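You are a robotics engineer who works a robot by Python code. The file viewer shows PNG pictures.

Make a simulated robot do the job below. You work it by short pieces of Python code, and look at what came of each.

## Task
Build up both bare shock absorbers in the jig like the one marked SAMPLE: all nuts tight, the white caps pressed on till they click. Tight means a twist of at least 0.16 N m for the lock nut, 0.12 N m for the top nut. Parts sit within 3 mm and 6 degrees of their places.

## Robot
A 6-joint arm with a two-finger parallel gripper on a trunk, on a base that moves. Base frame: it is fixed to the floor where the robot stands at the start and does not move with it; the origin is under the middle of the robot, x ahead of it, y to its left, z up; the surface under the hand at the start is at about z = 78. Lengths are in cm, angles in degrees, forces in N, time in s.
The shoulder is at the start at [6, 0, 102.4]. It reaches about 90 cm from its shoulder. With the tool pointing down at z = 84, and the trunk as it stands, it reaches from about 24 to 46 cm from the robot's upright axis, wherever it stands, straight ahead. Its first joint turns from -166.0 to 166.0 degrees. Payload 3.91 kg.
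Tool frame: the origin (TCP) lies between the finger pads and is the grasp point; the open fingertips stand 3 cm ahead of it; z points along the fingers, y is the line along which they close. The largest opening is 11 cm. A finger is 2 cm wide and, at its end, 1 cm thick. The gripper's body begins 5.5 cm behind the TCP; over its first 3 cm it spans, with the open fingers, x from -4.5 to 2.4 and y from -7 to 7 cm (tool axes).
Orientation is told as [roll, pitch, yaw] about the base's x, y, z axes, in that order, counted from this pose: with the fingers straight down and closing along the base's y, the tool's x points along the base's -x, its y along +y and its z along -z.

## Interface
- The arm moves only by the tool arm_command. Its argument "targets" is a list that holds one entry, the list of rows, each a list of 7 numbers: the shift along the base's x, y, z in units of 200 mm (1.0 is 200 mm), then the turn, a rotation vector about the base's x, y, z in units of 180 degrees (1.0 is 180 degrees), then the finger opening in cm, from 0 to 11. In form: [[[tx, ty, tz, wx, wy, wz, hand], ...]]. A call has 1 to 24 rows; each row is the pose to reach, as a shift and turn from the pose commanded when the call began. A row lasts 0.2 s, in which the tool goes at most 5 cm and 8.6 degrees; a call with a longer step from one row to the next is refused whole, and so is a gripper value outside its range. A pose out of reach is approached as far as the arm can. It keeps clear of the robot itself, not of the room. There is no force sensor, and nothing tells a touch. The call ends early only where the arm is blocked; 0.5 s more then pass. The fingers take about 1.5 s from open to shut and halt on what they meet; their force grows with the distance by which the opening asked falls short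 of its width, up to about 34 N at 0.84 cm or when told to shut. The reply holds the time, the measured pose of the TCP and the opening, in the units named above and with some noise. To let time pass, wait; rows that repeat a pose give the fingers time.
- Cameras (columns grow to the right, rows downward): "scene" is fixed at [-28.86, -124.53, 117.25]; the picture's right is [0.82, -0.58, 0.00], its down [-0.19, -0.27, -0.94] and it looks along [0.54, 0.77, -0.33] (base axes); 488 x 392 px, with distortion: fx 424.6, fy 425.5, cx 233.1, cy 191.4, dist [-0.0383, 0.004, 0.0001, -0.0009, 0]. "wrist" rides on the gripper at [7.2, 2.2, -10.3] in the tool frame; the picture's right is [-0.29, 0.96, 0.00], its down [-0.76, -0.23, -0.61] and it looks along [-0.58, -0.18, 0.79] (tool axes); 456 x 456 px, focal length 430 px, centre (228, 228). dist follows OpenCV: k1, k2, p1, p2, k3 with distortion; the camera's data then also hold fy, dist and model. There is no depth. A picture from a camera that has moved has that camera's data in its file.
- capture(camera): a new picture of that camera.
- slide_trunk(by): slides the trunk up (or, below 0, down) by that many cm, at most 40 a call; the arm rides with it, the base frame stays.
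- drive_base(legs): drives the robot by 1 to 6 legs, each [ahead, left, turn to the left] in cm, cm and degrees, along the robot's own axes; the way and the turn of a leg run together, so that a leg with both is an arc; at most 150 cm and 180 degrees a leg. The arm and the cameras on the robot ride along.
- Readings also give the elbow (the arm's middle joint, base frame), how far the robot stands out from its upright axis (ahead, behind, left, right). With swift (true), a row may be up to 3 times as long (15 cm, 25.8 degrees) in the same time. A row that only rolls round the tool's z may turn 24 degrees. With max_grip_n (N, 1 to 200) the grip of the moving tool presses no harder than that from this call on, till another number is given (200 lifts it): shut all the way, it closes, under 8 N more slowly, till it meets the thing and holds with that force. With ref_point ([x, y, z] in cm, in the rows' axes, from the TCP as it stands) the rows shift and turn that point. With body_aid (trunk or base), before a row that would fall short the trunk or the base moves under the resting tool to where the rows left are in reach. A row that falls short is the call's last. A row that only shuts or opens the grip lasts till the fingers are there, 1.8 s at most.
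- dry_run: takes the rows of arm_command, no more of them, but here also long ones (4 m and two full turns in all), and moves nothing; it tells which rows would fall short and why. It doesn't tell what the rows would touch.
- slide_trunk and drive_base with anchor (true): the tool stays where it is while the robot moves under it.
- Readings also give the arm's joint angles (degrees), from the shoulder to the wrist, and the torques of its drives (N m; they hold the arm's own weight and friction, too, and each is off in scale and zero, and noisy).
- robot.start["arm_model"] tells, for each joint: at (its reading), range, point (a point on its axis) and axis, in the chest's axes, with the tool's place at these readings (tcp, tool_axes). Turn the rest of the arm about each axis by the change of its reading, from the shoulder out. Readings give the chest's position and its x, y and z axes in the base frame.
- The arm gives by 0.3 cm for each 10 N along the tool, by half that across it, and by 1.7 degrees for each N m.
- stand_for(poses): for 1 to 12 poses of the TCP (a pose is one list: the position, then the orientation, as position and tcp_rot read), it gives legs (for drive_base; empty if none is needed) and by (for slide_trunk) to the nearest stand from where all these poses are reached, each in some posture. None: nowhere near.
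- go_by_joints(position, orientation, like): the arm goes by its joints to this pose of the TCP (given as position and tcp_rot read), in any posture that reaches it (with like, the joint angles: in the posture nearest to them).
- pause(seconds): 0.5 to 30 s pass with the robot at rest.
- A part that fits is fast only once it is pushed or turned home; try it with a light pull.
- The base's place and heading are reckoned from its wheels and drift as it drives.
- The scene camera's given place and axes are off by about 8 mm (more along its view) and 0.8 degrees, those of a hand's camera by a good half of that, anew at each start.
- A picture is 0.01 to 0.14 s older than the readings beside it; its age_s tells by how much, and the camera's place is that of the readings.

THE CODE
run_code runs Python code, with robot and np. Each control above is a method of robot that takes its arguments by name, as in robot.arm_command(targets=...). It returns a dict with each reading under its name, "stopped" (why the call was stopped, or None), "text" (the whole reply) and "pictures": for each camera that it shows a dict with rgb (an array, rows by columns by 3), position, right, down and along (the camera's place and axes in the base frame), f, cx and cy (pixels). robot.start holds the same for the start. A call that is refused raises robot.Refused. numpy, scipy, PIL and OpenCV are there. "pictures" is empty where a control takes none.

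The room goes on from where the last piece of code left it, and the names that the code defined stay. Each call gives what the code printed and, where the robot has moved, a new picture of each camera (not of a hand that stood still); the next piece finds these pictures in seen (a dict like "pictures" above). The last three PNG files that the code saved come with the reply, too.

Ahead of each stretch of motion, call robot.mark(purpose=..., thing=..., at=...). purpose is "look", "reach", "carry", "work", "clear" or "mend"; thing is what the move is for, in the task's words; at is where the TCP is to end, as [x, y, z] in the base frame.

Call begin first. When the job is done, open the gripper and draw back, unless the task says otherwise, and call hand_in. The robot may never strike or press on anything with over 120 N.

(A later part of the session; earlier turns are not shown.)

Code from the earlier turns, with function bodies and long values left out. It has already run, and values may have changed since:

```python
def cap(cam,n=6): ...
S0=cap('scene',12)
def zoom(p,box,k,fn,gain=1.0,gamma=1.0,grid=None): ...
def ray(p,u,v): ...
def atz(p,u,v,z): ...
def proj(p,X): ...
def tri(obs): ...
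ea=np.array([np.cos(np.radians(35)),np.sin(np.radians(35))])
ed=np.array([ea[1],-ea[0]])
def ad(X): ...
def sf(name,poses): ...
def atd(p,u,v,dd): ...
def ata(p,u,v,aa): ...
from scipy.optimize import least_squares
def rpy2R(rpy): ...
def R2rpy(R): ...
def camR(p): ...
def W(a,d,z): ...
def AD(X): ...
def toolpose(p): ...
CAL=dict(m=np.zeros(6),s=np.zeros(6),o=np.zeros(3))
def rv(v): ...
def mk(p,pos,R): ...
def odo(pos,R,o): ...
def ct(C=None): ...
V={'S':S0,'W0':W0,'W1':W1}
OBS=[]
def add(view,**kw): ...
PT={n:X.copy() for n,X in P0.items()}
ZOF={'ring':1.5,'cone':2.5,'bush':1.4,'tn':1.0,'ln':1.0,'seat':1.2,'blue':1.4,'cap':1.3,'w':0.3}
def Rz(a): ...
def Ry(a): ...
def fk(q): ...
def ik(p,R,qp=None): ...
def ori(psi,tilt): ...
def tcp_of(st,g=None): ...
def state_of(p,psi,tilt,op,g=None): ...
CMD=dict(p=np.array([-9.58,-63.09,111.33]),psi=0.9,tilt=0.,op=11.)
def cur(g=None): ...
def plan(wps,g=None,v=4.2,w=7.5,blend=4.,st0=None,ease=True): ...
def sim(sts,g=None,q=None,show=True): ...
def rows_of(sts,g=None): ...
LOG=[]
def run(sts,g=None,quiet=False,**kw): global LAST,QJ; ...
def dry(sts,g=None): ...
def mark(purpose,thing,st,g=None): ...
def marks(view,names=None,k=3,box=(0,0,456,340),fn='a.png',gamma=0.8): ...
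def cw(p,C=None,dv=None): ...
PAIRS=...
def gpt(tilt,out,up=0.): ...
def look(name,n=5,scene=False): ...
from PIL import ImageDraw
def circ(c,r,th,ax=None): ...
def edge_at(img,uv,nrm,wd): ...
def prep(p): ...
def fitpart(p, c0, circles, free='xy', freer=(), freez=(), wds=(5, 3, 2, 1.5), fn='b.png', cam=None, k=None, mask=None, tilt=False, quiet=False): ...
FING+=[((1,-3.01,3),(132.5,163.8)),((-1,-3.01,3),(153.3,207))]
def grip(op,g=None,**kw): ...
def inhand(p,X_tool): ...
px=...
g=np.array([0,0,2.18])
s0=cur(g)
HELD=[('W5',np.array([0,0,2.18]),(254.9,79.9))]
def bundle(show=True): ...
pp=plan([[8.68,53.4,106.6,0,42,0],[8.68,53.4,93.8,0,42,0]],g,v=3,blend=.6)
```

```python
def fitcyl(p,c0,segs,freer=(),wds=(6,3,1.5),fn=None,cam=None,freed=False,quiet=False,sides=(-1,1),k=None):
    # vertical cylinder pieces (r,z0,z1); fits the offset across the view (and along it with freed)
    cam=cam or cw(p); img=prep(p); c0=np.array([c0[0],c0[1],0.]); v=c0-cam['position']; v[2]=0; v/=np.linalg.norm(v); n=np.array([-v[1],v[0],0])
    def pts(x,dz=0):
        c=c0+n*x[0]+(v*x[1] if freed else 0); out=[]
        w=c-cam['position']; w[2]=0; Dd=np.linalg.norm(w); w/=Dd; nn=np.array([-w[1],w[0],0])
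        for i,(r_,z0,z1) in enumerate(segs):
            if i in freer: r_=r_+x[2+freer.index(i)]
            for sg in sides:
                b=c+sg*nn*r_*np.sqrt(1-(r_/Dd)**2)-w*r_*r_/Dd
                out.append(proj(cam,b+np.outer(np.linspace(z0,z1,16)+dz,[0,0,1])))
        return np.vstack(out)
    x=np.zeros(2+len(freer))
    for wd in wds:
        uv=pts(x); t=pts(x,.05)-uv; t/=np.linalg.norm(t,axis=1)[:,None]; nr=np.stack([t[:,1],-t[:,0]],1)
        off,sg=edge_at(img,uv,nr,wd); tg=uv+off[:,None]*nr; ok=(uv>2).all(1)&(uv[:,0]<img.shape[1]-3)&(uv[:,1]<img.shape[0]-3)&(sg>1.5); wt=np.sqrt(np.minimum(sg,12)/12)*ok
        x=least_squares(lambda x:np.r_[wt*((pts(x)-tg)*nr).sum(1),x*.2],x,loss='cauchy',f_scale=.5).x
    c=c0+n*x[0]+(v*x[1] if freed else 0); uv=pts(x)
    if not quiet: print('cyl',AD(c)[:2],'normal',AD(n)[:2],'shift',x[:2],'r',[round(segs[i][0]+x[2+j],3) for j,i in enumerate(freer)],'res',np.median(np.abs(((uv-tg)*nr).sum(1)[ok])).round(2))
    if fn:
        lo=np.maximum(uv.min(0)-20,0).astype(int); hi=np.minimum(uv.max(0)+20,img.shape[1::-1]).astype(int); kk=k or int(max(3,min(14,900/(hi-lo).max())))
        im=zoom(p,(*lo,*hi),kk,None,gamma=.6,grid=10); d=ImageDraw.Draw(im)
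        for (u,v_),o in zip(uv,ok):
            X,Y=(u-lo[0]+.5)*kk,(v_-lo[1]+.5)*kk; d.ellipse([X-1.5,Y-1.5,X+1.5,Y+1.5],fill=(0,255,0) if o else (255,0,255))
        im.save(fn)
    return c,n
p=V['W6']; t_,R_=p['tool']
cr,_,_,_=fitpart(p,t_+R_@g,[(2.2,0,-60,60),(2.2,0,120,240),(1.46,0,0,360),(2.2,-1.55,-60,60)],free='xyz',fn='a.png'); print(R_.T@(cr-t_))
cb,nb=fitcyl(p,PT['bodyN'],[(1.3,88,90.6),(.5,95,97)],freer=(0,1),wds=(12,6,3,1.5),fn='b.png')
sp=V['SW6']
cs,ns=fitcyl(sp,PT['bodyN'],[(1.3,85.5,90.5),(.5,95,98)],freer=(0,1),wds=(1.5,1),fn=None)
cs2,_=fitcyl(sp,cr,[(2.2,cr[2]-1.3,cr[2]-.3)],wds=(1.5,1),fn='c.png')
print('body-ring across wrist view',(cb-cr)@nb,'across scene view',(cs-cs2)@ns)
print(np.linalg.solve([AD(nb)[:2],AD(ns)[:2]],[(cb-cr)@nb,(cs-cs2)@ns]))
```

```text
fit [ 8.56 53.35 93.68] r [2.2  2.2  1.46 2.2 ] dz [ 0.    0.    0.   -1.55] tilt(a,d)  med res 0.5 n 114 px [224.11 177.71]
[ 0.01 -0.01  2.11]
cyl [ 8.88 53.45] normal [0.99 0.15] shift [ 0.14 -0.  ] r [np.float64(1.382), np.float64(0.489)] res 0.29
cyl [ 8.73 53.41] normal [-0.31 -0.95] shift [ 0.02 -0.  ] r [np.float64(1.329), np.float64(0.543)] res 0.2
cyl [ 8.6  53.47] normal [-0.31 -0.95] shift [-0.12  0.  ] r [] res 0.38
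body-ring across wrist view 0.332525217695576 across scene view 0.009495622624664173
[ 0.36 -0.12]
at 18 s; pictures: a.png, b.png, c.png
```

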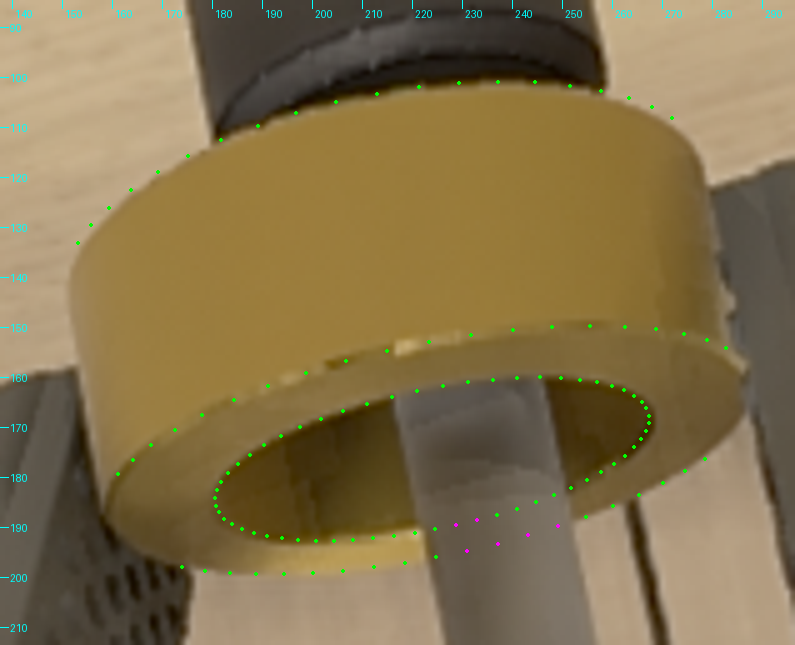

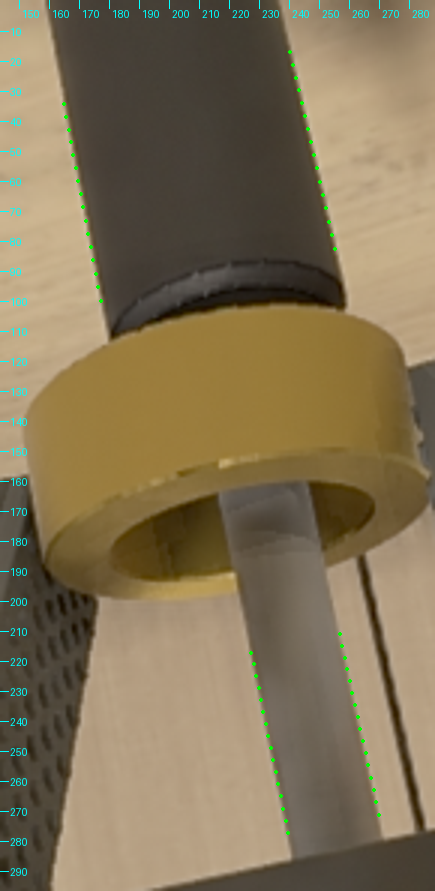

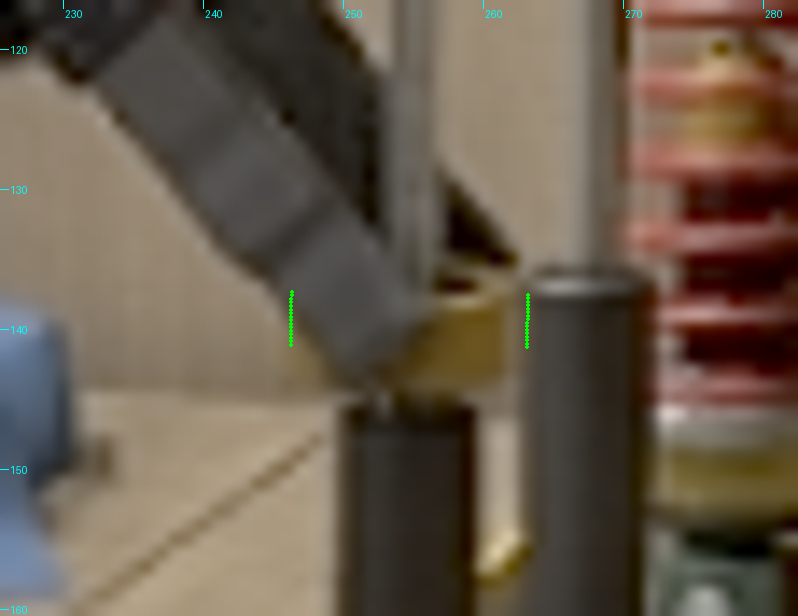

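```python
pp=[[8.95,53.48,93.6,0,42,0],[9.02,53.5,93.2,0,42,0],[9.02,53.5,92.7,0,42,0],[9.02,53.5,92.2,0,42,0]]
r=run(pp,g)
p=look('W7'); t_,R_=p['tool']
cr,_,_,_=fitpart(p,t_+R_@g,[(2.2,0,-60,60),(2.2,0,120,150),(2.2,0,210,240),(1.46,0,-130,130),(2.2,-1.55,-60,60)],free='xyz',fn='a.png'); print(R_.T@(cr-t_))
cb,nb=fitcyl(p,W(8.88,53.45,0),[(1.385,87,89.6),(.49,93.5,95.5)],freed=True,wds=(8,4,1.5))
print(AD(cb-cr))
```

```text
t 19.3 G [ 9.02 53.5  92.2   0.   42.  ] err [-0.14  0.08 -0.  ] cam None rot [-0.1  -0.37 -0.13]  open 4.25 chest z 106.28
   q [-49.6  42.8  92.7 -67.   34.3 104.8] tq [-1.54, -16.13, -1.44, -7.25, -0.43, -0.1, -0.14]
W7 cam-cmd [-0.14 -0.11 -0.06] [ 0.03 -0.52 -0.1 ]
fit [ 8.83 53.5  92.19] r [2.2  2.2  2.2  1.46 2.2 ] dz [ 0.    0.    0.    0.   -1.55] tilt(a,d)  med res 0.41 n 99 px [223.74 177.69]
[-0.02 -0.03  2.18]
cyl [ 8.77 53.48] normal [0.99 0.17] shift [-0.1   0.04] r [] res 0.17
[ -0.06  -0.03 -92.19]
at 19 s; pictures: scene, wrist, a.png
```

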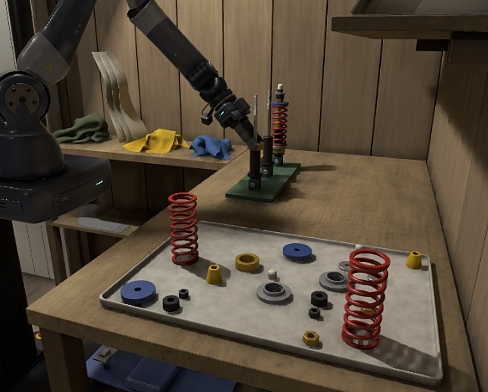

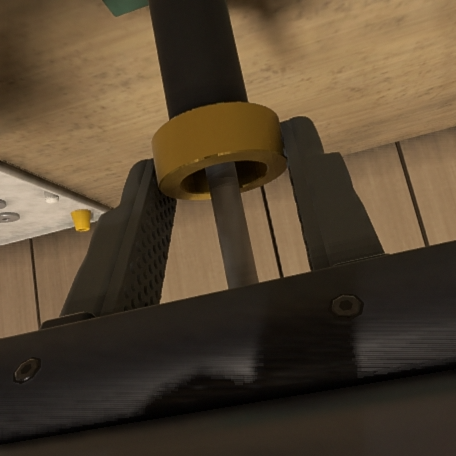

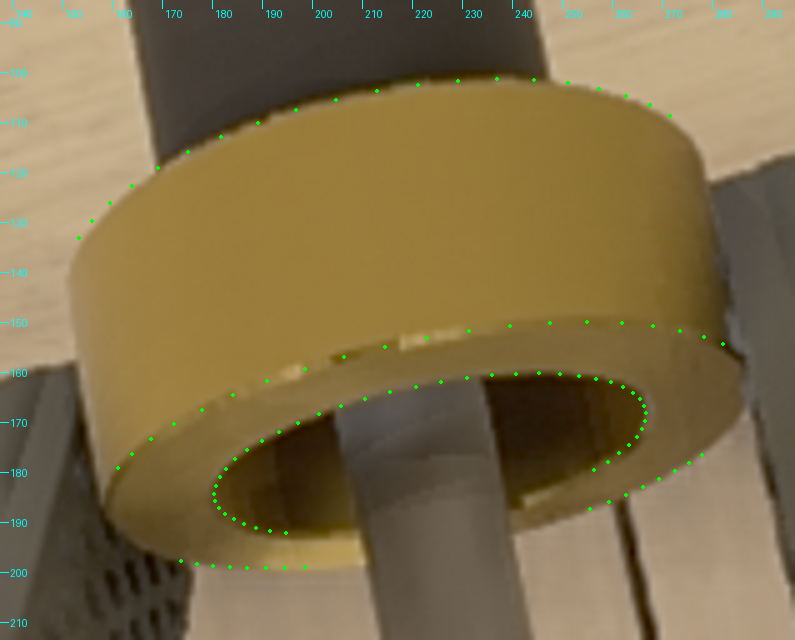

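```python
def zon(p,axis,v):
    c=cw(p); zs=np.linspace(76,110,341); uv=proj(c,[[axis[0],axis[1],z] for z in zs]); return np.interp(-v,-uv[:,1],zs)
RN=W(8.78,53.46,0); RM=PT['tipM'].copy(); RS=RM+(RM-PT['tipN'])
for nm,v in dict(collar_top=173.8,collar_bot=176,body=145.6,shoulder=114.5,tip=94.5).items(): print(nm,zon(S0,RN,v))
for nm,v in dict(ringbot=153,ringtop=147,seat=145,conebot=128.3,conetop=119.8,bluebot=105,bluetop=101.8,lntop=97.9,bushtop=93.7,wtop=92.3,tntop=88.7,captop=84).items(): print(nm,zon(S0,RS,v).round(2))
print(proj(cw(S0),[[*RS[:2],z] for z in (84,104)]))
r=run(plan([[8.95,53.48,85.8,0,42,0]],g,v=2.2),g)
p=look('W8'); marks('W8',['bodyN'])
```

```text
collar_top 83.42626883850237
collar_bot 82.80836183758241
body 91.15788082742749
shoulder 99.30353089603135
tip 104.34737314853072
ringbot 83.37
ringtop 85.33
seat 85.98
conebot 91.32
conetop 93.98
bluebot 98.54
bluetop 99.52
lntop 100.7
bushtop 101.96
wtop 102.38
tntop 103.46
captop 104.85
[[277.54 151.08]
 [279.71  86.88]]
t 20.7 G [ 8.95 53.48 85.8   0.   42.  ] err [-0.06  0.02 -0.18] cam None rot [-0.   -0.22 -0.1 ]  open 4.25 chest z 106.28
   q [-49.5  51.2  92.7 -79.9  31.7 120. ] tq [-0.31, -18.17, -1.29, -5.42, -0.21, 0.56, -0.18]
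W8 cam-cmd [-0.14 -0.04 -0.09] [-0.07 -0.18 -0.06]
at 21 s; pictures: scene, wrist, a.png
```

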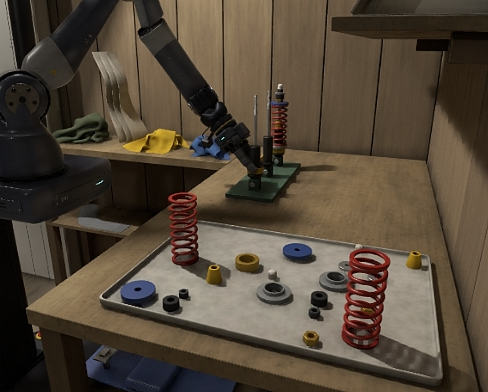

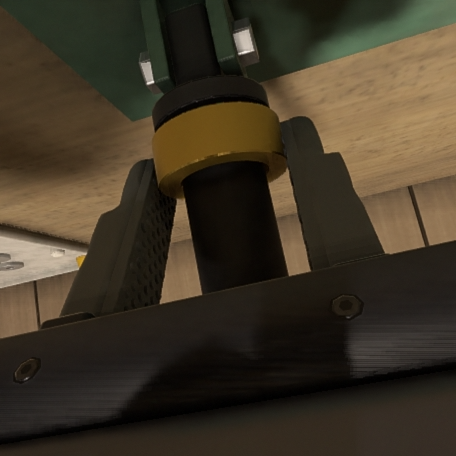

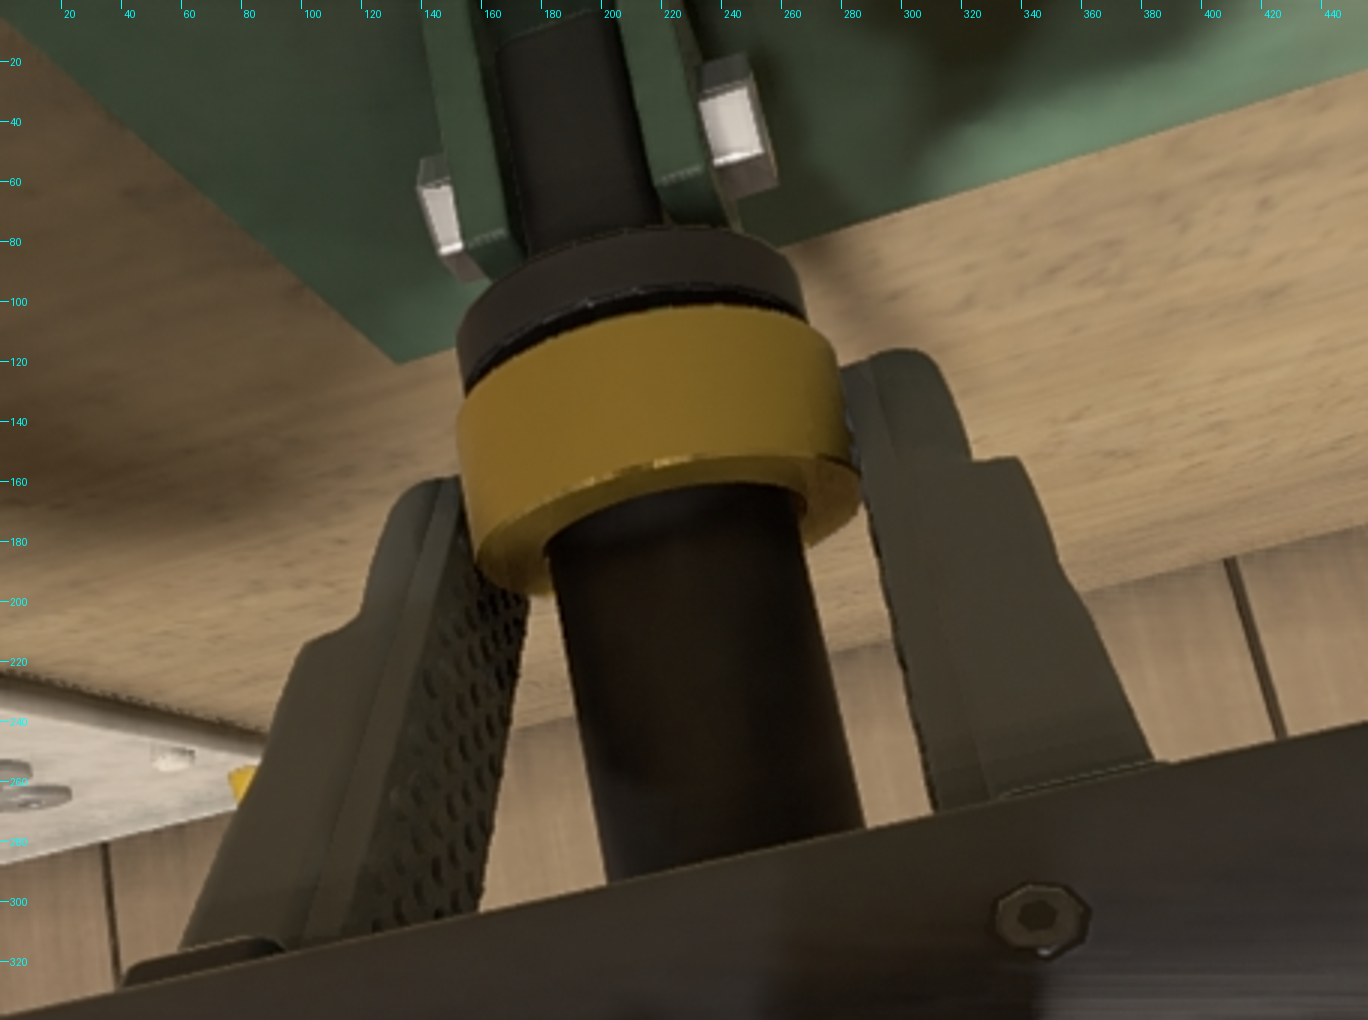

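```python
p=V['W8']; t_,R_=p['tool']; cr=t_+R_@g; print(AD(cr))
fitpart(p,[cr[0],cr[1],83.7],[(2.05,0,-65,65),(2.05,-.7,-65,65)],free='z',freer=(0,1),freez=(1,),fn='a.png',wds=(4,2,1.5))
SEAT=[(1.5,0,0,360),(1.75,0,90,270),(2.9,-.65,0,360),(2.9,-1.25,-70,70)]
fitpart(V['W2'],PT['seat1'],SEAT,freer=(0,1,2),freez=(2,3),fn='b.png',wds=(2,1.5,1))
fitpart(V['W1'],PT['seat1'],SEAT,freer=(0,1,2),freez=(2,3),fn=None,wds=(2,1.5,1))
fitpart(V['S'],PT['seat1'],SEAT,freer=(0,1,2),freez=(2,3),fn='c.png',wds=(1.5,1))
```

```text
[ 8.84 53.47 85.67]
fit [ 8.84 53.47 83.87] r [2.02 1.99] dz [ 0.   -0.74] tilt(a,d)  med res 0.36 n 42 px [214.18 127.45]
fit [-37.32  71.77  79.61] r [1.56 1.53 2.79 2.9 ] dz [ 0.    0.   -0.46 -1.02] tilt(a,d)  med res 0.25 n 173 px [218.69 136.81]
fit [-37.39  71.92  79.61] r [1.46 1.46 2.98 2.9 ] dz [ 0.    0.   -0.84 -1.01] tilt(a,d)  med res 0.23 n 173 px [338.63 214.88]
fit [-37.37  71.87  79.61] r [1.4  1.42 2.76 2.9 ] dz [ 0.    0.   -0.67 -1.31] tilt(a,d)  med res 0.19 n 173 px [273.41 287.1 ]
at 21 s; pictures: a.png, b.png, c.png
```

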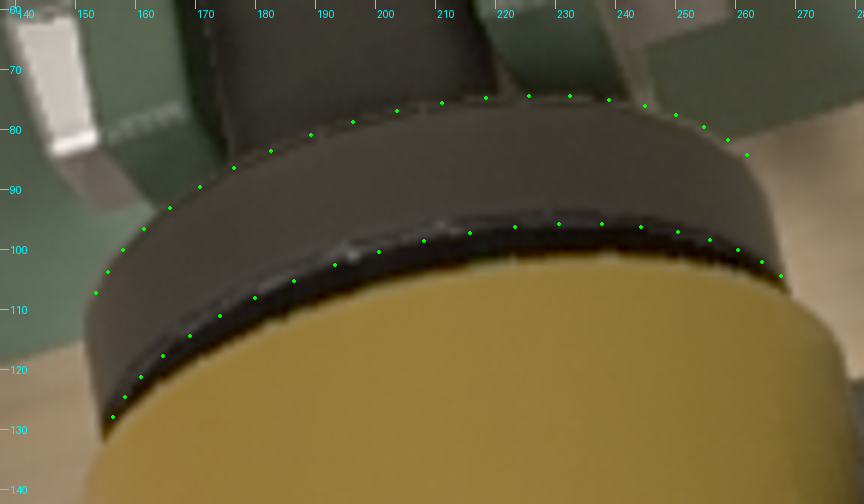

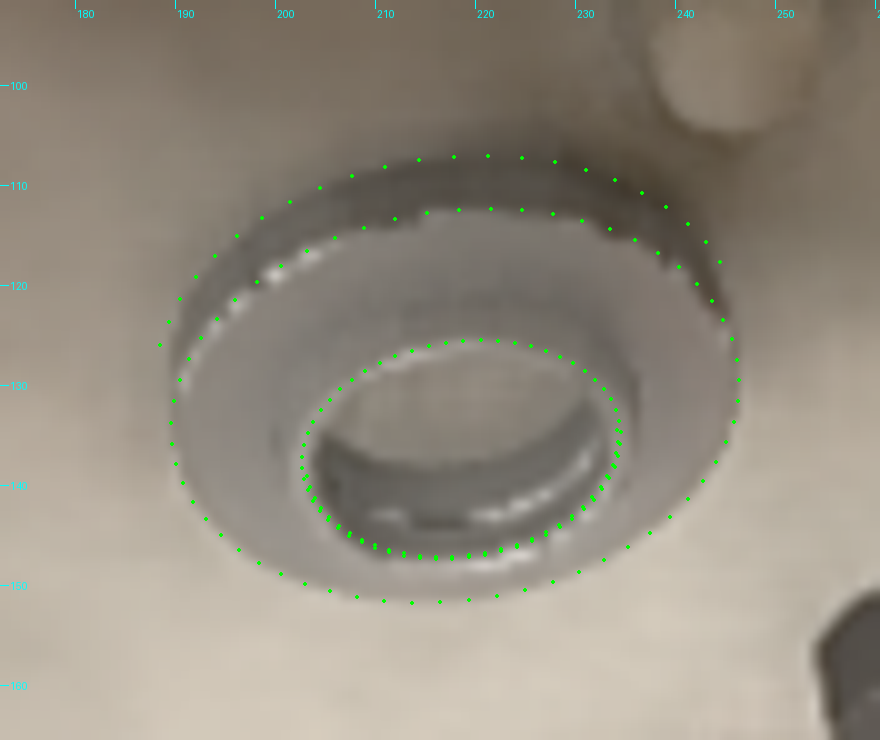

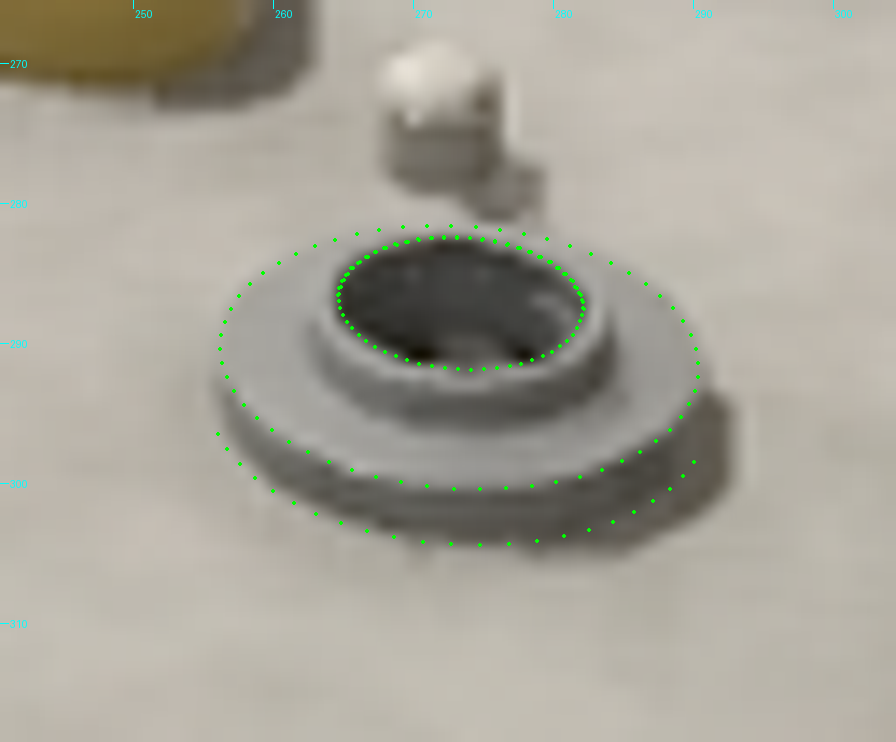

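```python
r=run([[8.95,53.48,85.58,0,42,0]],g,quiet=True)
mark('clear','gold ring',[8.9,48.5,88,0,42,6.5],g)
r=grip(6.0,g,quiet=True)
g2=gpt(42,0.1); a,d,z=AD(PT['seat2'])
mark('reach','grey spring seat for the first shock absorber',[a,d,78.5,-33,42,6.6],g2)
pp=plan([[8.9,48,87,0,42,6.2],[-3,48.5,91,-5,42,6.6],[a+2,d-3,89,-33,42,6.6],[a,d,81.8,-33,42,6.6]],g2,blend=[2.5,6,4]); sim(pp,g2,show='all')
```

```text
[ 8.9 51.7 85.1  0.  42.   6.1] [-51.  49.  95. -79.  32. 121.  43.   2.]
[ 8.4 48.6 86.9 -0.2 42.   6.2] [-54.  45. 100. -78.  34. 123.  41.   5.]
[ 4.7 48.2 88.4 -1.8 42.   6.3] [-52.  40. 105. -80.  34. 124.  38.   6.]
[ 0.8 48.5 89.7 -3.5 42.   6.5] [-48.  36. 110. -82.  32. 125.  35.   5.]
[-3.  49.8 90.5 -5.8 42.   6.6] [-43.  34. 113. -85.  31. 125.  34.   5.]
[-6.3 52.3 90.7 -8.7 42.   6.6] [-37.  34. 112. -86.  29. 123.  34.   6.]
[ -9.   55.4  90.5 -11.6  42.    6.6] [-31.  35. 109. -86.  28. 120.  36.   6.]
[-11.7  58.5  90.3 -14.6  42.    6.6] [-26.  38. 105. -84.  26. 116.  38.   5.]
[-14.4  61.7  90.1 -17.6  42.    6.6] [-21.  40. 101. -81.  26. 112.  40.   5.]
[-17.1  64.8  89.9 -20.6  42.    6.6] [-17.  43.  96. -77.  25. 106.  42.   6.]
[-19.8  67.9  89.7 -23.5  42.    6.6] [-13.  46.  90. -72.  26. 100.  45.   6.]
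[-22.5  71.   89.5 -26.5  42.    6.6] [-10.  49.  84. -66.  26.  93.  48.   7.]
[-25.2  74.1  89.3 -29.5  42.    6.6] [ -7.  52.  77. -60.  28.  86.  51.   7.]
[-27.8  77.1  88.4 -32.1  42.    6.6] [ -4.  57.  69. -55.  30.  81.  54.   8.]
[-29.4  79.2  85.4 -33.   42.    6.6] [ -3.  63.  63. -54.  29.  80.  56.   6.]
[-30.1  80.2  83.  -33.   42.    6.6] [ -2.  67.  60. -55.  29.  80.  58.   4.]
[-30.4  80.7  81.8 -33.   42.    6.6] [ -2.  68.  58. -56.  28.  80.  58.   2.]
at 22 s; pictures: scene, wrist
```

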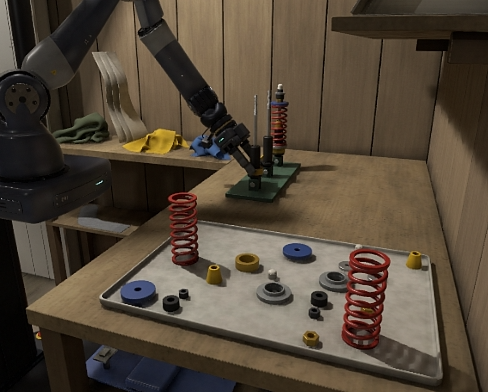

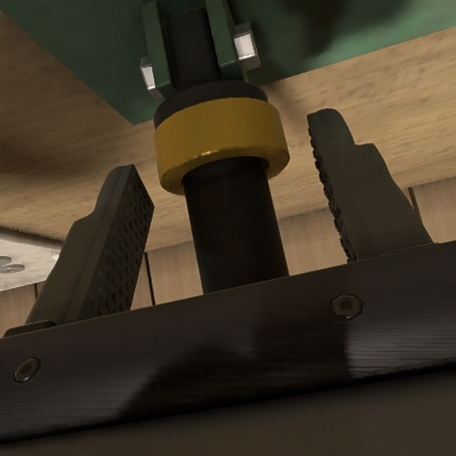

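```python
g=g2
r=run(pp,g)
p=look('W9'); marks('W9')
SEAT=[(1.48,0,0,360),(2.8,-.6,0,360),(2.8,-1.3,-70,70)]
c,rs,zs,px=fitpart(p,PT['seat2'],SEAT,freer=(0,1),freez=(1,2),fn='b.png',wds=(5,3,1.5))
```

```text
t 26.3 G [-30.4   80.73  81.8  -33.    42.  ] err [0.13 0.01 0.13] cam None rot [-0.12  0.19  0.4 ]  open 6.57 chest z 106.41
   q [ -1.9  68.2  58.8 -55.6  27.9  80.2] tq [-0.59, -22.63, -1.46, -6.58, -0.21, 0.08, -0.13]
W9 cam-cmd [0.09 0.09 0.11] [-0.14  0.06  0.44]
fit [-30.47  80.98  79.61] r [1.51 2.83 2.8 ] dz [ 0.   -0.64 -1.39] tilt(a,d)  med res 0.26 n 131 px [203.55  83.63]
at 26 s; pictures: scene, wrist, a.png, b.png
```

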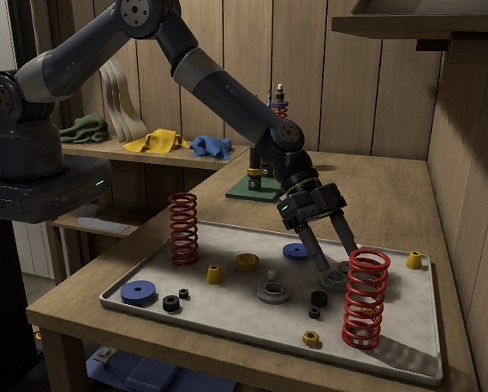

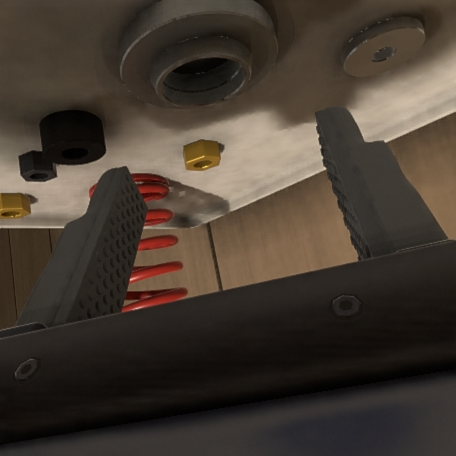

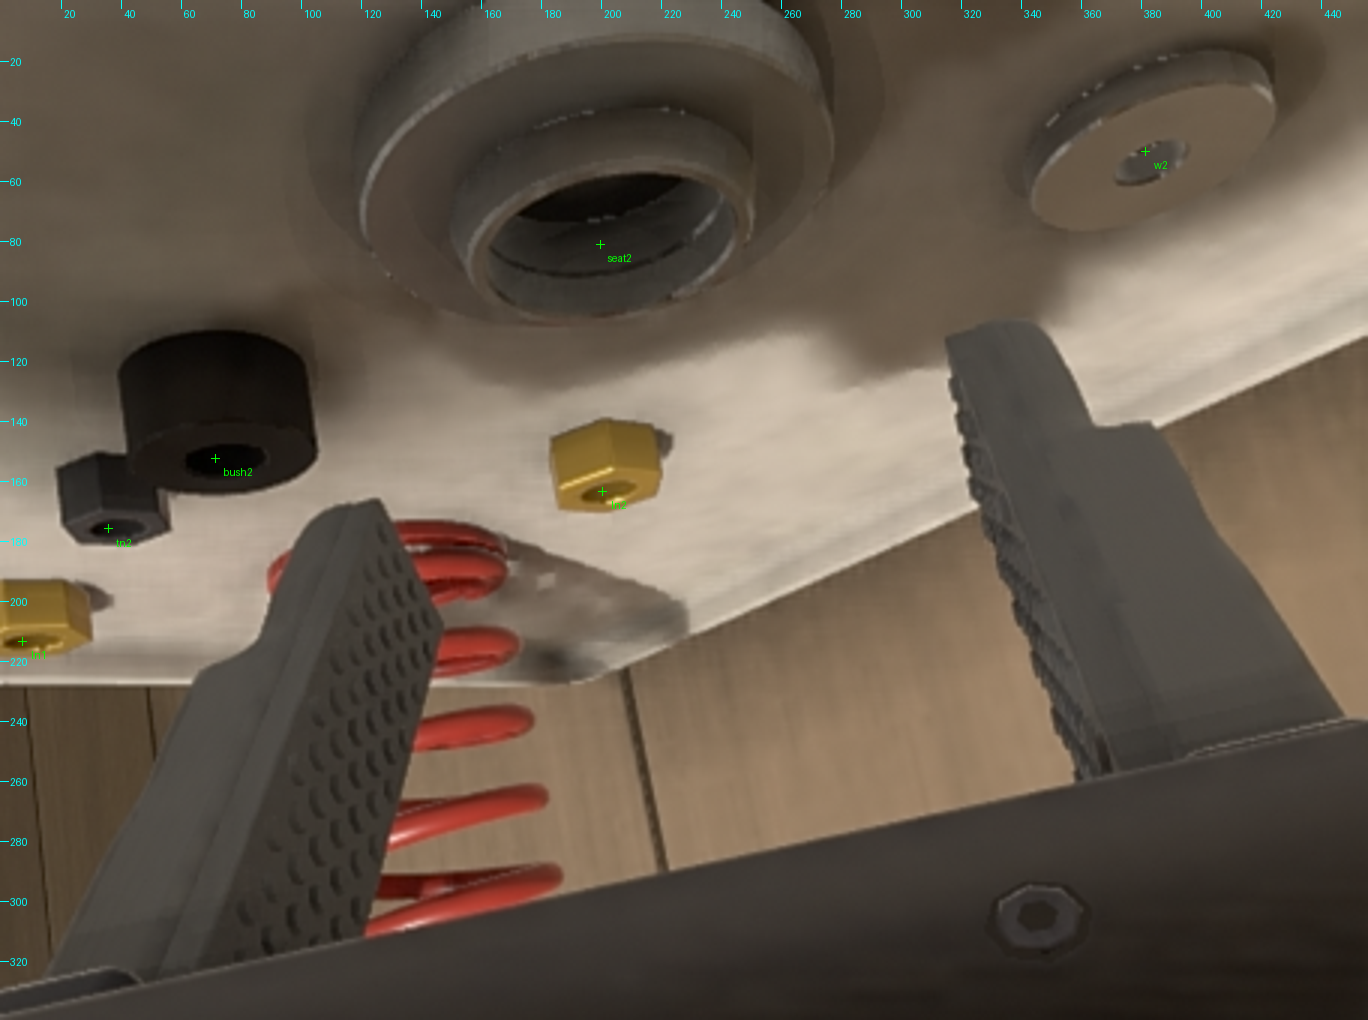

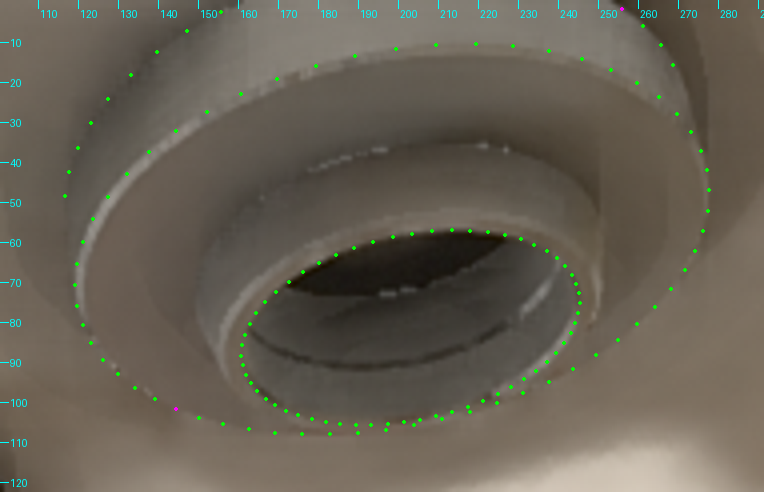

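```python
add('W9',seat2=px,w2=(383.2,53.2),bush2=(74.5,152.8),tn2=(38.5,175.5),ln2=(202.2,163.5),ln1=(9.8,213.5))
SEAT=[(1.5,0,0,360),(2.8,-.63,0,360),(2.8,-1.35,-70,70)]
def rel(p,X):
    # where the point X, as fitted in picture p, lies in commanded coordinates
    t_,R_=p['tool']; c=p['cmd']; return AD(c['p']+ori(c['psi'],c['tilt'])@(R_.T@(X-t_)))
c,rs,zs,px=fitpart(p,c,SEAT,free='xyz',fn=None,wds=(3,1.5)); print('cmd coords',rel(p,c))
a,d,z=rel(p,c)
tgt=[a+.05,d,z-1.35+.25+.08,-33,42,6.6]; print(tgt)
r=run(plan([tgt],g,v=2),g)
r=grip(0,g,max_grip_n=22)
p=look('W10'); t_,R_=p['tool']
c,rs,zs,px=fitpart(p,t_+R_@gpt(42,.1,1.1),[(1.5,0,0,360),(2.8,-.63,-70,70),(2.8,-1.35,-70,70),(1.75,0,-90,90)],free='xyz',freer=(3,),fn='a.png',wds=(6,3,1.5)); print('in tool',R_.T@(c-t_),gpt(42,.1,1.1))
```

```text
fit [-30.38  80.89  79.68] r [1.5 2.8 2.8] dz [ 0.   -0.63 -1.35] tilt(a,d)  med res 0.31 n 132 px [203.51  83.59]
cmd coords [-30.52  80.82  79.56]
[np.float64(-30.466762378579126), np.float64(80.8202521215284), np.float64(78.53701405806889), -33, 42, 6.6]
t 27.4 G [-30.47  80.82  78.54 -33.    42.  ] err [-0.01  0.07 -0.04] cam None rot [-0.12  0.19  0.4 ]  open 6.57 chest z 106.41
   q [ -1.7  72.2  57.1 -59.5  26.6  84.4] tq [-1.11, -23.42, -1.31, -6.29, -0.28, -0.06, -0.11]
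t 28.5 G [-30.47  80.82  78.54 -33.    42.  ] err [0.05 0.09 0.01] cam None rot [ 0.17  0.11 -0.1 ]  open 5.3 chest z 106.41
   q [ -1.9  72.3  56.7 -58.7  27.3  84. ] tq [-0.65, -23.38, -1.44, -6.43, -0.29, -0.03, -0.14]
W10 cam-cmd [ 0.02 -0.   -0.03] [ 0.19 -0.04 -0.09]
fit [-30.44  80.85  79.68] r [1.5  2.8  2.8  1.73] dz [ 0.   -0.63 -1.35  0.  ] tilt(a,d)  med res 0.58 n 136 px [222.77 172.49]
in tool [ 0.16 -0.01  2.21] [0.19 0.   2.25]
at 29 s; pictures: scene, wrist, a.png
```

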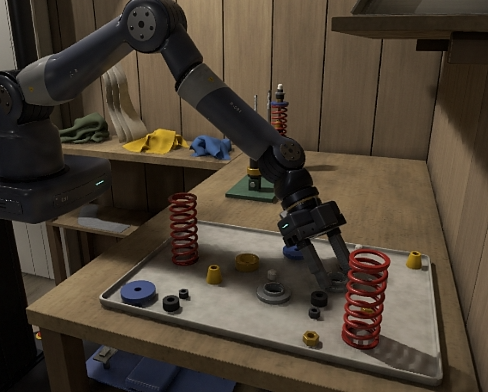

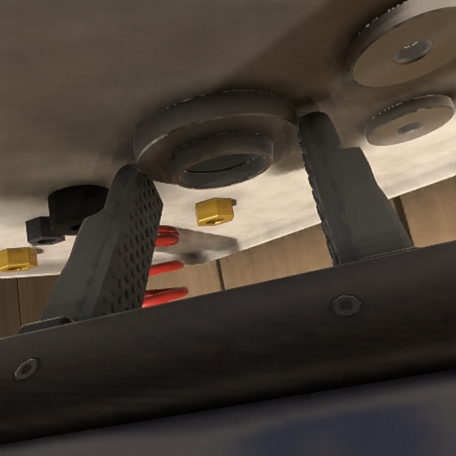

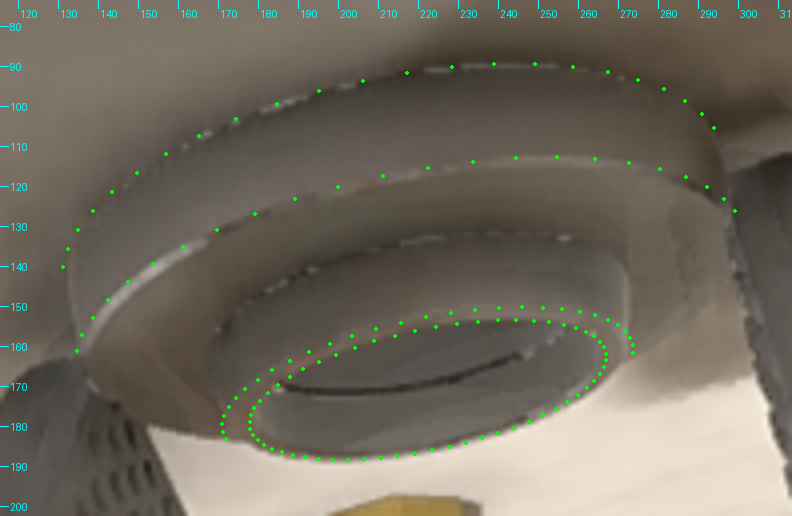

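```python
g=np.array([0.16,0,2.21]); s0=cur(g)
mark('carry','grey spring seat onto the first shock absorber',[8.95,53.5,86.8,0,42,0],g)
pp=plan([[s0[0],s0[1],88,-33,42,0],[-6,60,108.5,-10,42,0],[8.95,53.5,108.5,0,42,0]],g,blend=5); q=sim(pp,g)
p2=plan([[8.95,53.5,93.2,0,42,0]],g,st0=pp[-1],v=3.2); sim(p2,g,q)
r=run(pp,g)
p=look('W11'); t_,R_=p['tool']
SEATH=[(1.48,0,0,360),(2.74,-.63,-70,70),(2.74,-1.35,-70,70),(1.7,0,-90,90)]
c,rs,zs,px=fitpart(p,t_+R_@g,SEATH,free='xyz',tilt=True,fn='a.png',wds=(6,3,1.5)); print('in tool',R_.T@(c-t_))
cb,nb=fitcyl(p,RN,[(.39,101.5,103.8)],wds=(10,4,1.5)); print((cb-c)@nb)
```

```text
17 rows; q end [-49.  27.  84. -44.  48.  74.] min [-49.  23.  58. -57.  28.  69.] max [ -2.  70.  90. -43.  48.  82.] min|J6| 28.0 reach 58.5 step 6.0
7 rows; q end [-49.  41.  92. -65.  35. 102.] min [-49.  28.  85. -65.  35.  76.] max [-49.  41.  92. -45.  47. 102.] min|J6| 35.0 reach 47.4 step 6.0
t 33.1 G [  8.95  53.5  108.5    0.    42.  ] err [ 0.23  0.11 -0.01] cam None rot [ 0.1  -0.15 -0.23]  open 5.3 chest z 106.39
   q [-49.5  27.   83.7 -43.4  48.7  74.1] tq [-0.32, -13.48, -1.33, -8.43, -0.49, -0.11, -0.18]
W11 cam-cmd [ 0.18  0.04 -0.11] [ 0.01 -0.17 -0.09]
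fit [  9.17  53.5  108.47] r [1.48 2.74 2.74 1.7 ] dz [ 0.   -0.63 -1.35  0.  ] tilt(a,d) [ 0.02 -0.83] med res 0.42 n 136 px [223.35 172.48]
in tool [0.19 0.02 2.15]
cyl [ 8.84 53.47] normal [0.98 0.2 ] shift [0.06 0.  ] r [] res 0.09
-0.32824263845815577
at 33 s; pictures: scene, wrist, a.png
```

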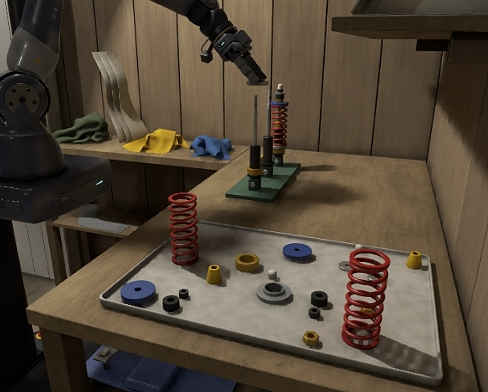

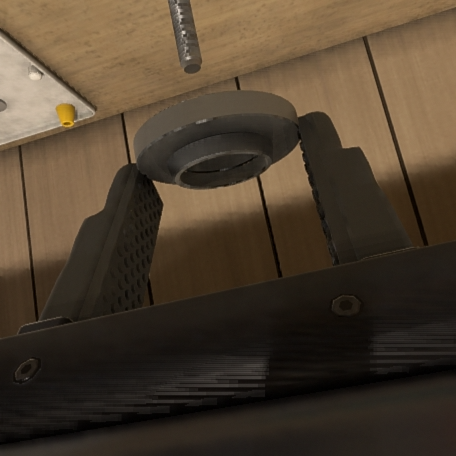

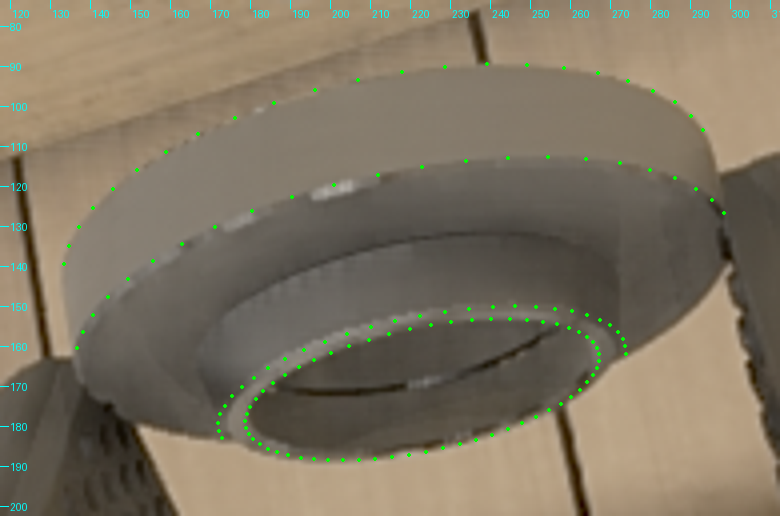

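```python
p2=plan([[8.85,53.48,106,0,42,0],[8.85,53.48,93.2,0,42,0]],g,v=3.2,blend=.5)
r=run(p2,g)
def meas_seat(name,rod,fn='a.png'):
    p=look(name); t_,R_=p['tool']
    c,rs,zs,px=fitpart(p,t_+R_@g,[(1.48,0,-130,130),(2.74,-.63,-70,70),(2.74,-1.35,-70,70),(1.7,0,-90,90)],free='xyz',tilt=True,fn=fn,wds=(4,2,1.5)); print('in tool',R_.T@(c-t_))
    cb,nb=fitcyl(p,rod,[(1.385,87.5,89.8),(.49,c[2]+1,c[2]+3)],freed=True,wds=(8,4,1.5))
    print('rod - part',AD(cb-c)[:2],'rod - nominal',AD(cb-t_-R_@g)[:2]); return c,cb
meas_seat('W12',RN)
```

```text
t 34.9 G [ 8.85 53.48 93.2   0.   42.  ] err [ 0.1  -0.15 -0.1 ] cam None rot [ 0.1  -0.15 -0.23]  open 5.3 chest z 106.39
   q [-49.5  41.3  92.6 -65.   34.8 102.6] tq [-0.56, -16.34, -1.26, -5.91, -0.23, 0.25, -0.2]
W12 cam-cmd [ 0.03 -0.18 -0.09] [ 0.   -0.11 -0.21]
fit [ 8.92 53.18 93.17] r [1.48 2.74 2.74 1.7 ] dz [ 0.   -0.63 -1.35  0.  ] tilt(a,d) [0.93 0.24] med res 0.74 n 119 px [223.01 173.03]
in tool [0.21 0.02 2.07]
cyl [ 8.82 53.42] normal [0.98 0.18] shift [ 0.03 -0.05] r [] res 0.34
rod - part [-0.1   0.24] rod - nominal [-0.09  0.1 ]
at 35 s; pictures: scene, wrist, a.png
```

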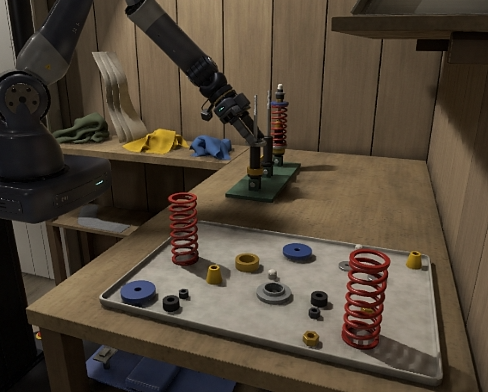

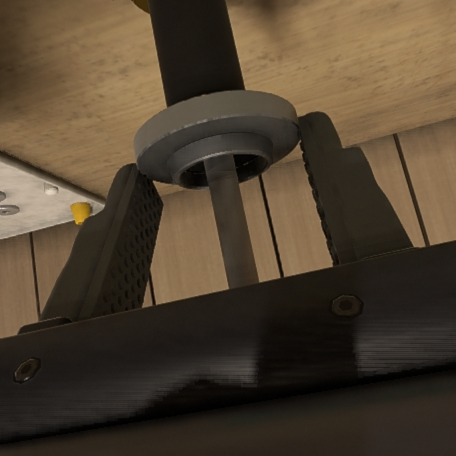

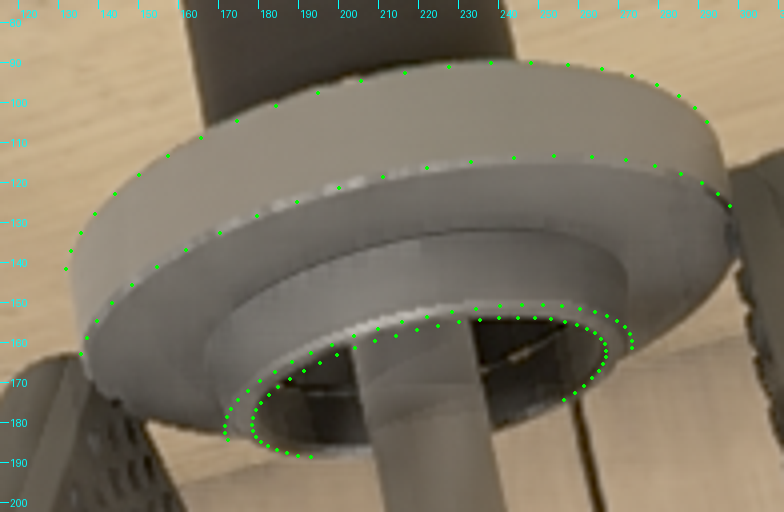

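```python
r=run([[8.78,53.6,92.95,0,42,0],[8.78,53.6,92.5,0,42,0],[8.78,53.6,92.0,0,42,0],[8.78,53.58,91.5,0,42,0]],g)
c,cb=meas_seat('W13',RN)
t_,R_=V['W13']['tool']; dev=np.linalg.norm(R_.T@(c-t_)-g); print(dev)
if dev<.25 and LOG[-1]['e'][2]<.2:
    r=run(plan([[8.82,53.53,86.95,0,42,0]],g,v=2.2),g); look('W14')
```

```text
t 35.9 G [ 8.78 53.58 91.5   0.   42.  ] err [ 0.04 -0.17  0.05] cam None rot [ 0.2  -0.15 -0.23]  open 5.3 chest z 106.38
   q [-49.4  43.4  92.9 -68.   33.7 106.1] tq [0.29, -16.66, -1.47, -6.31, -0.48, 0.46, -0.16]
W13 cam-cmd [ 0.04 -0.29  0.03] [ 0.2  -0.23 -0.09]
fit [ 8.81 53.33 91.56] r [1.48 2.74 2.74 1.7 ] dz [ 0.   -0.63 -1.35  0.  ] tilt(a,d) [0.24 1.77] med res 0.56 n 119 px [223.2  172.87]
in tool [0.15 0.01 2.19]
cyl [ 8.77 53.43] normal [0.99 0.17] shift [-0.01 -0.03] r [] res 0.16
rod - part [-0.04  0.1 ] rod - nominal [-0.03  0.09]
0.025069870183218615
t 37.1 G [ 8.82 53.53 86.95  0.   42.  ] err [ 0.1  -0.14  0.16] cam None rot [ 0.1  -0.15 -0.23]  open 5.3 chest z 106.39
   q [-49.5  49.3  92.8 -76.6  32.1 116.5] tq [-0.08, -17.38, -1.55, -5.9, -0.49, 0.33, -0.11]
W14 cam-cmd [ 0.13 -0.02 -0.05] [ 0.09 -0.24 -0.13]
at 37 s; pictures: scene, wrist, a.png
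```

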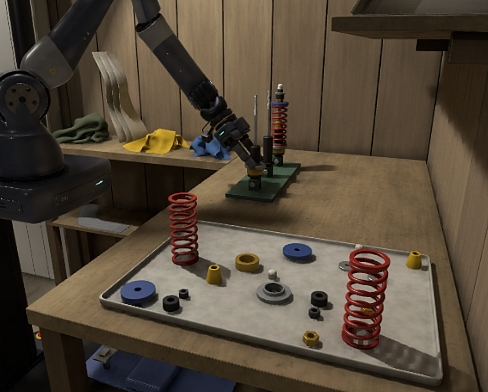

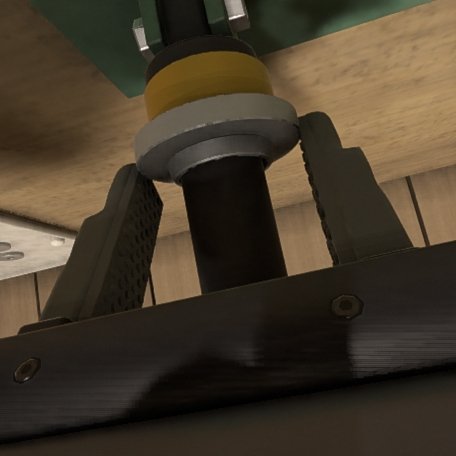

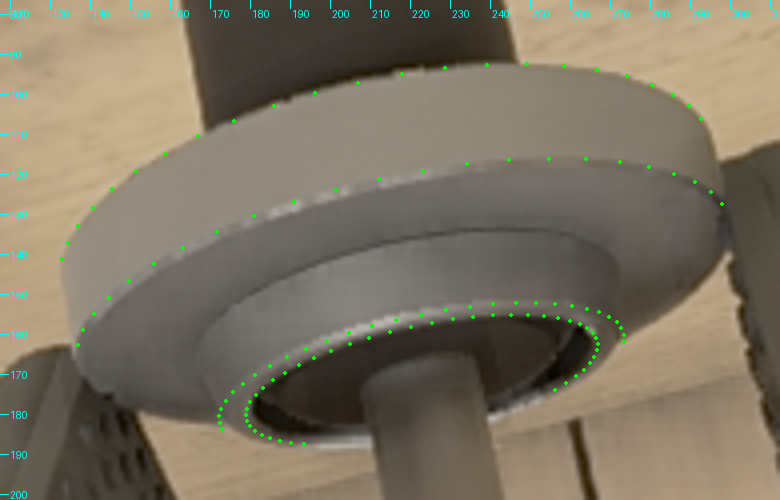

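```python
print('tray corner',AD(atz(cw(V['W5']),96.5,117,79.2)),AD(atz(cw(V['W5']),30,58,79.2)))
mark('clear','grey spring seat',[8.9,48,88,0,42,7],g)
r=grip(6.8,g,quiet=True)
g=gpt(45,0.2); a,d,z=AD(PT['cone2'])
mark('reach','yellow bump stop for the first shock absorber',[a,d,79.3,0,45,3.6],g)
pp=plan([[8.85,47.6,88,0,42,6.8],[-3,48,91.5,-5,42,6.5],[a+1.5,d-8,88,-5,45,3.6],[a,d,82.8,0,45,3.6]],g,blend=[2.5,6,4]); q=sim(pp,g,show='all')
p2=plan([[a,d,79.3,0,45,3.6]],g,st0=pp[-1]); sim(p2,g,q); dry(np.vstack([pp,p2]),g)
```

```text
tray corner [-15.4   95.46  79.2 ] [-14.65  79.2   79.2 ]
[ 8.8 51.9 86.4  0.  42.   6.8] [-51.  48.  95. -77.  33. 118.  43.   2.]
[ 8.5 48.6 87.7 -0.1 42.   6.8] [-54.  44. 100. -76.  35. 121.  41.   5.]
[ 5.  47.7 89.1 -1.6 42.   6.7] [-53.  39. 106. -78.  34. 123.  38.   6.]
[ 1.1 48.  90.3 -3.3 42.   6.6] [-49.  35. 110. -81.  33. 124.  35.   5.]
[-2.5 49.7 91.  -4.5 42.1  6.4] [-43.  33. 113. -84.  30. 123.  34.   6.]
[-4.9 52.9 91.  -5.  42.4  6.1] [-37.  34. 111. -87.  27. 122.  35.   6.]
[-6.4 56.7 90.7 -5.  42.7  5.8] [-32.  36. 107. -89.  24. 119.  37.   5.]
[-7.9 60.5 90.3 -5.  43.   5.5] [-27.  39. 102. -89.  22. 115.  39.   5.]
[-9.3 64.2 90.  -5.  43.3  5.2] [-23.  42.  97. -87.  19. 109.  42.   6.]
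[-10.8  68.   89.6  -5.   43.6   5. ] [-19.  46.  91. -82.  17. 101.  45.   8.]
[-12.3  71.8  89.3  -5.   43.9   4.7] [-16.  49.  85. -74.  16.  90.  48.  11.]
[-13.8  75.5  88.9  -5.   44.2   4.4] [-13.  53.  77. -63.  15.  76.  51.  14.]
[-15.2  79.3  88.6  -5.   44.5   4.1] [-11.  57.  69. -50.  15.  61.  54.  15.]
[-16.7  83.1  88.2  -4.9  44.8   3.8] [ -9.  62.  60. -37.  17.  46.  58.  15.]
[-17.8  86.8  87.   -4.   45.    3.6] [ -7.  68.  50. -25.  19.  32.  61.  14.]
[-18.5  90.2  85.   -2.1  45.    3.6] [ -5.  75.  38. -15.  23.  20.  64.  12.]
[-18.9  92.4  83.5  -0.7  45.    3.6] [ -4.  81.  28. -10.  26.  13.  66.  10.]
[-19.1  93.5  82.8   0.   45.    3.6] [-4. 85. 22. -7. 29. 10. 68.  6.]
1 rows; q end [-4. 89. 19. -8. 27. 10.] min [-4. 89. 19. -8. 27. 10.] max [-4. 89. 19. -8. 27. 10.] min|J6| 27.0 reach 68.0 step 4.0
dry: every row is in reach
at 38 s; pictures: scene, wrist
```

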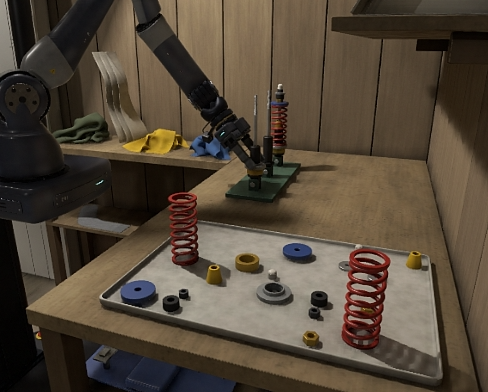

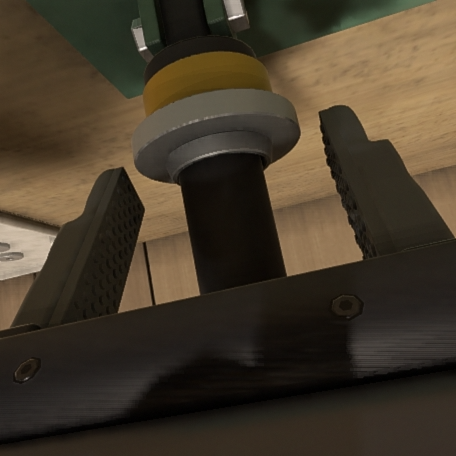

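```python
r=run(pp,g)
p=look('W15'); marks('W15')
CONE=[(.55,0,0,360),(.82,0,0,360),(1.25,-2.5,-80,80)]
c,rs,zs,px=fitpart(p,PT['cone2'],CONE,freer=(0,1,2),freez=(2,),fn='b.png',wds=(6,3,1.5))
```

```text
t 42.3 G [-19.15  93.48  82.8    0.    45.  ] err [-0.11 -0.01 -0.13] cam None rot [0.   0.07 0.17]  open 3.64 chest z 106.44
   q [-4.  84.6 22.5 -6.9 28.1  9.5] tq [-0.84, -26.3, -1.69, -8.26, -0.02, -0.73, -0.12]
W15 cam-cmd [-0.03 -0.02 -0.18] [-0.01 -0.09  0.28]
fit [-19.26  93.81  80.81] r [0.61 0.87 1.38] dz [ 0.    0.   -2.61] tilt(a,d)  med res 0.14 n 146 px [207.36  96.24]
at 42 s; pictures: scene, wrist, a.png, b.png
```

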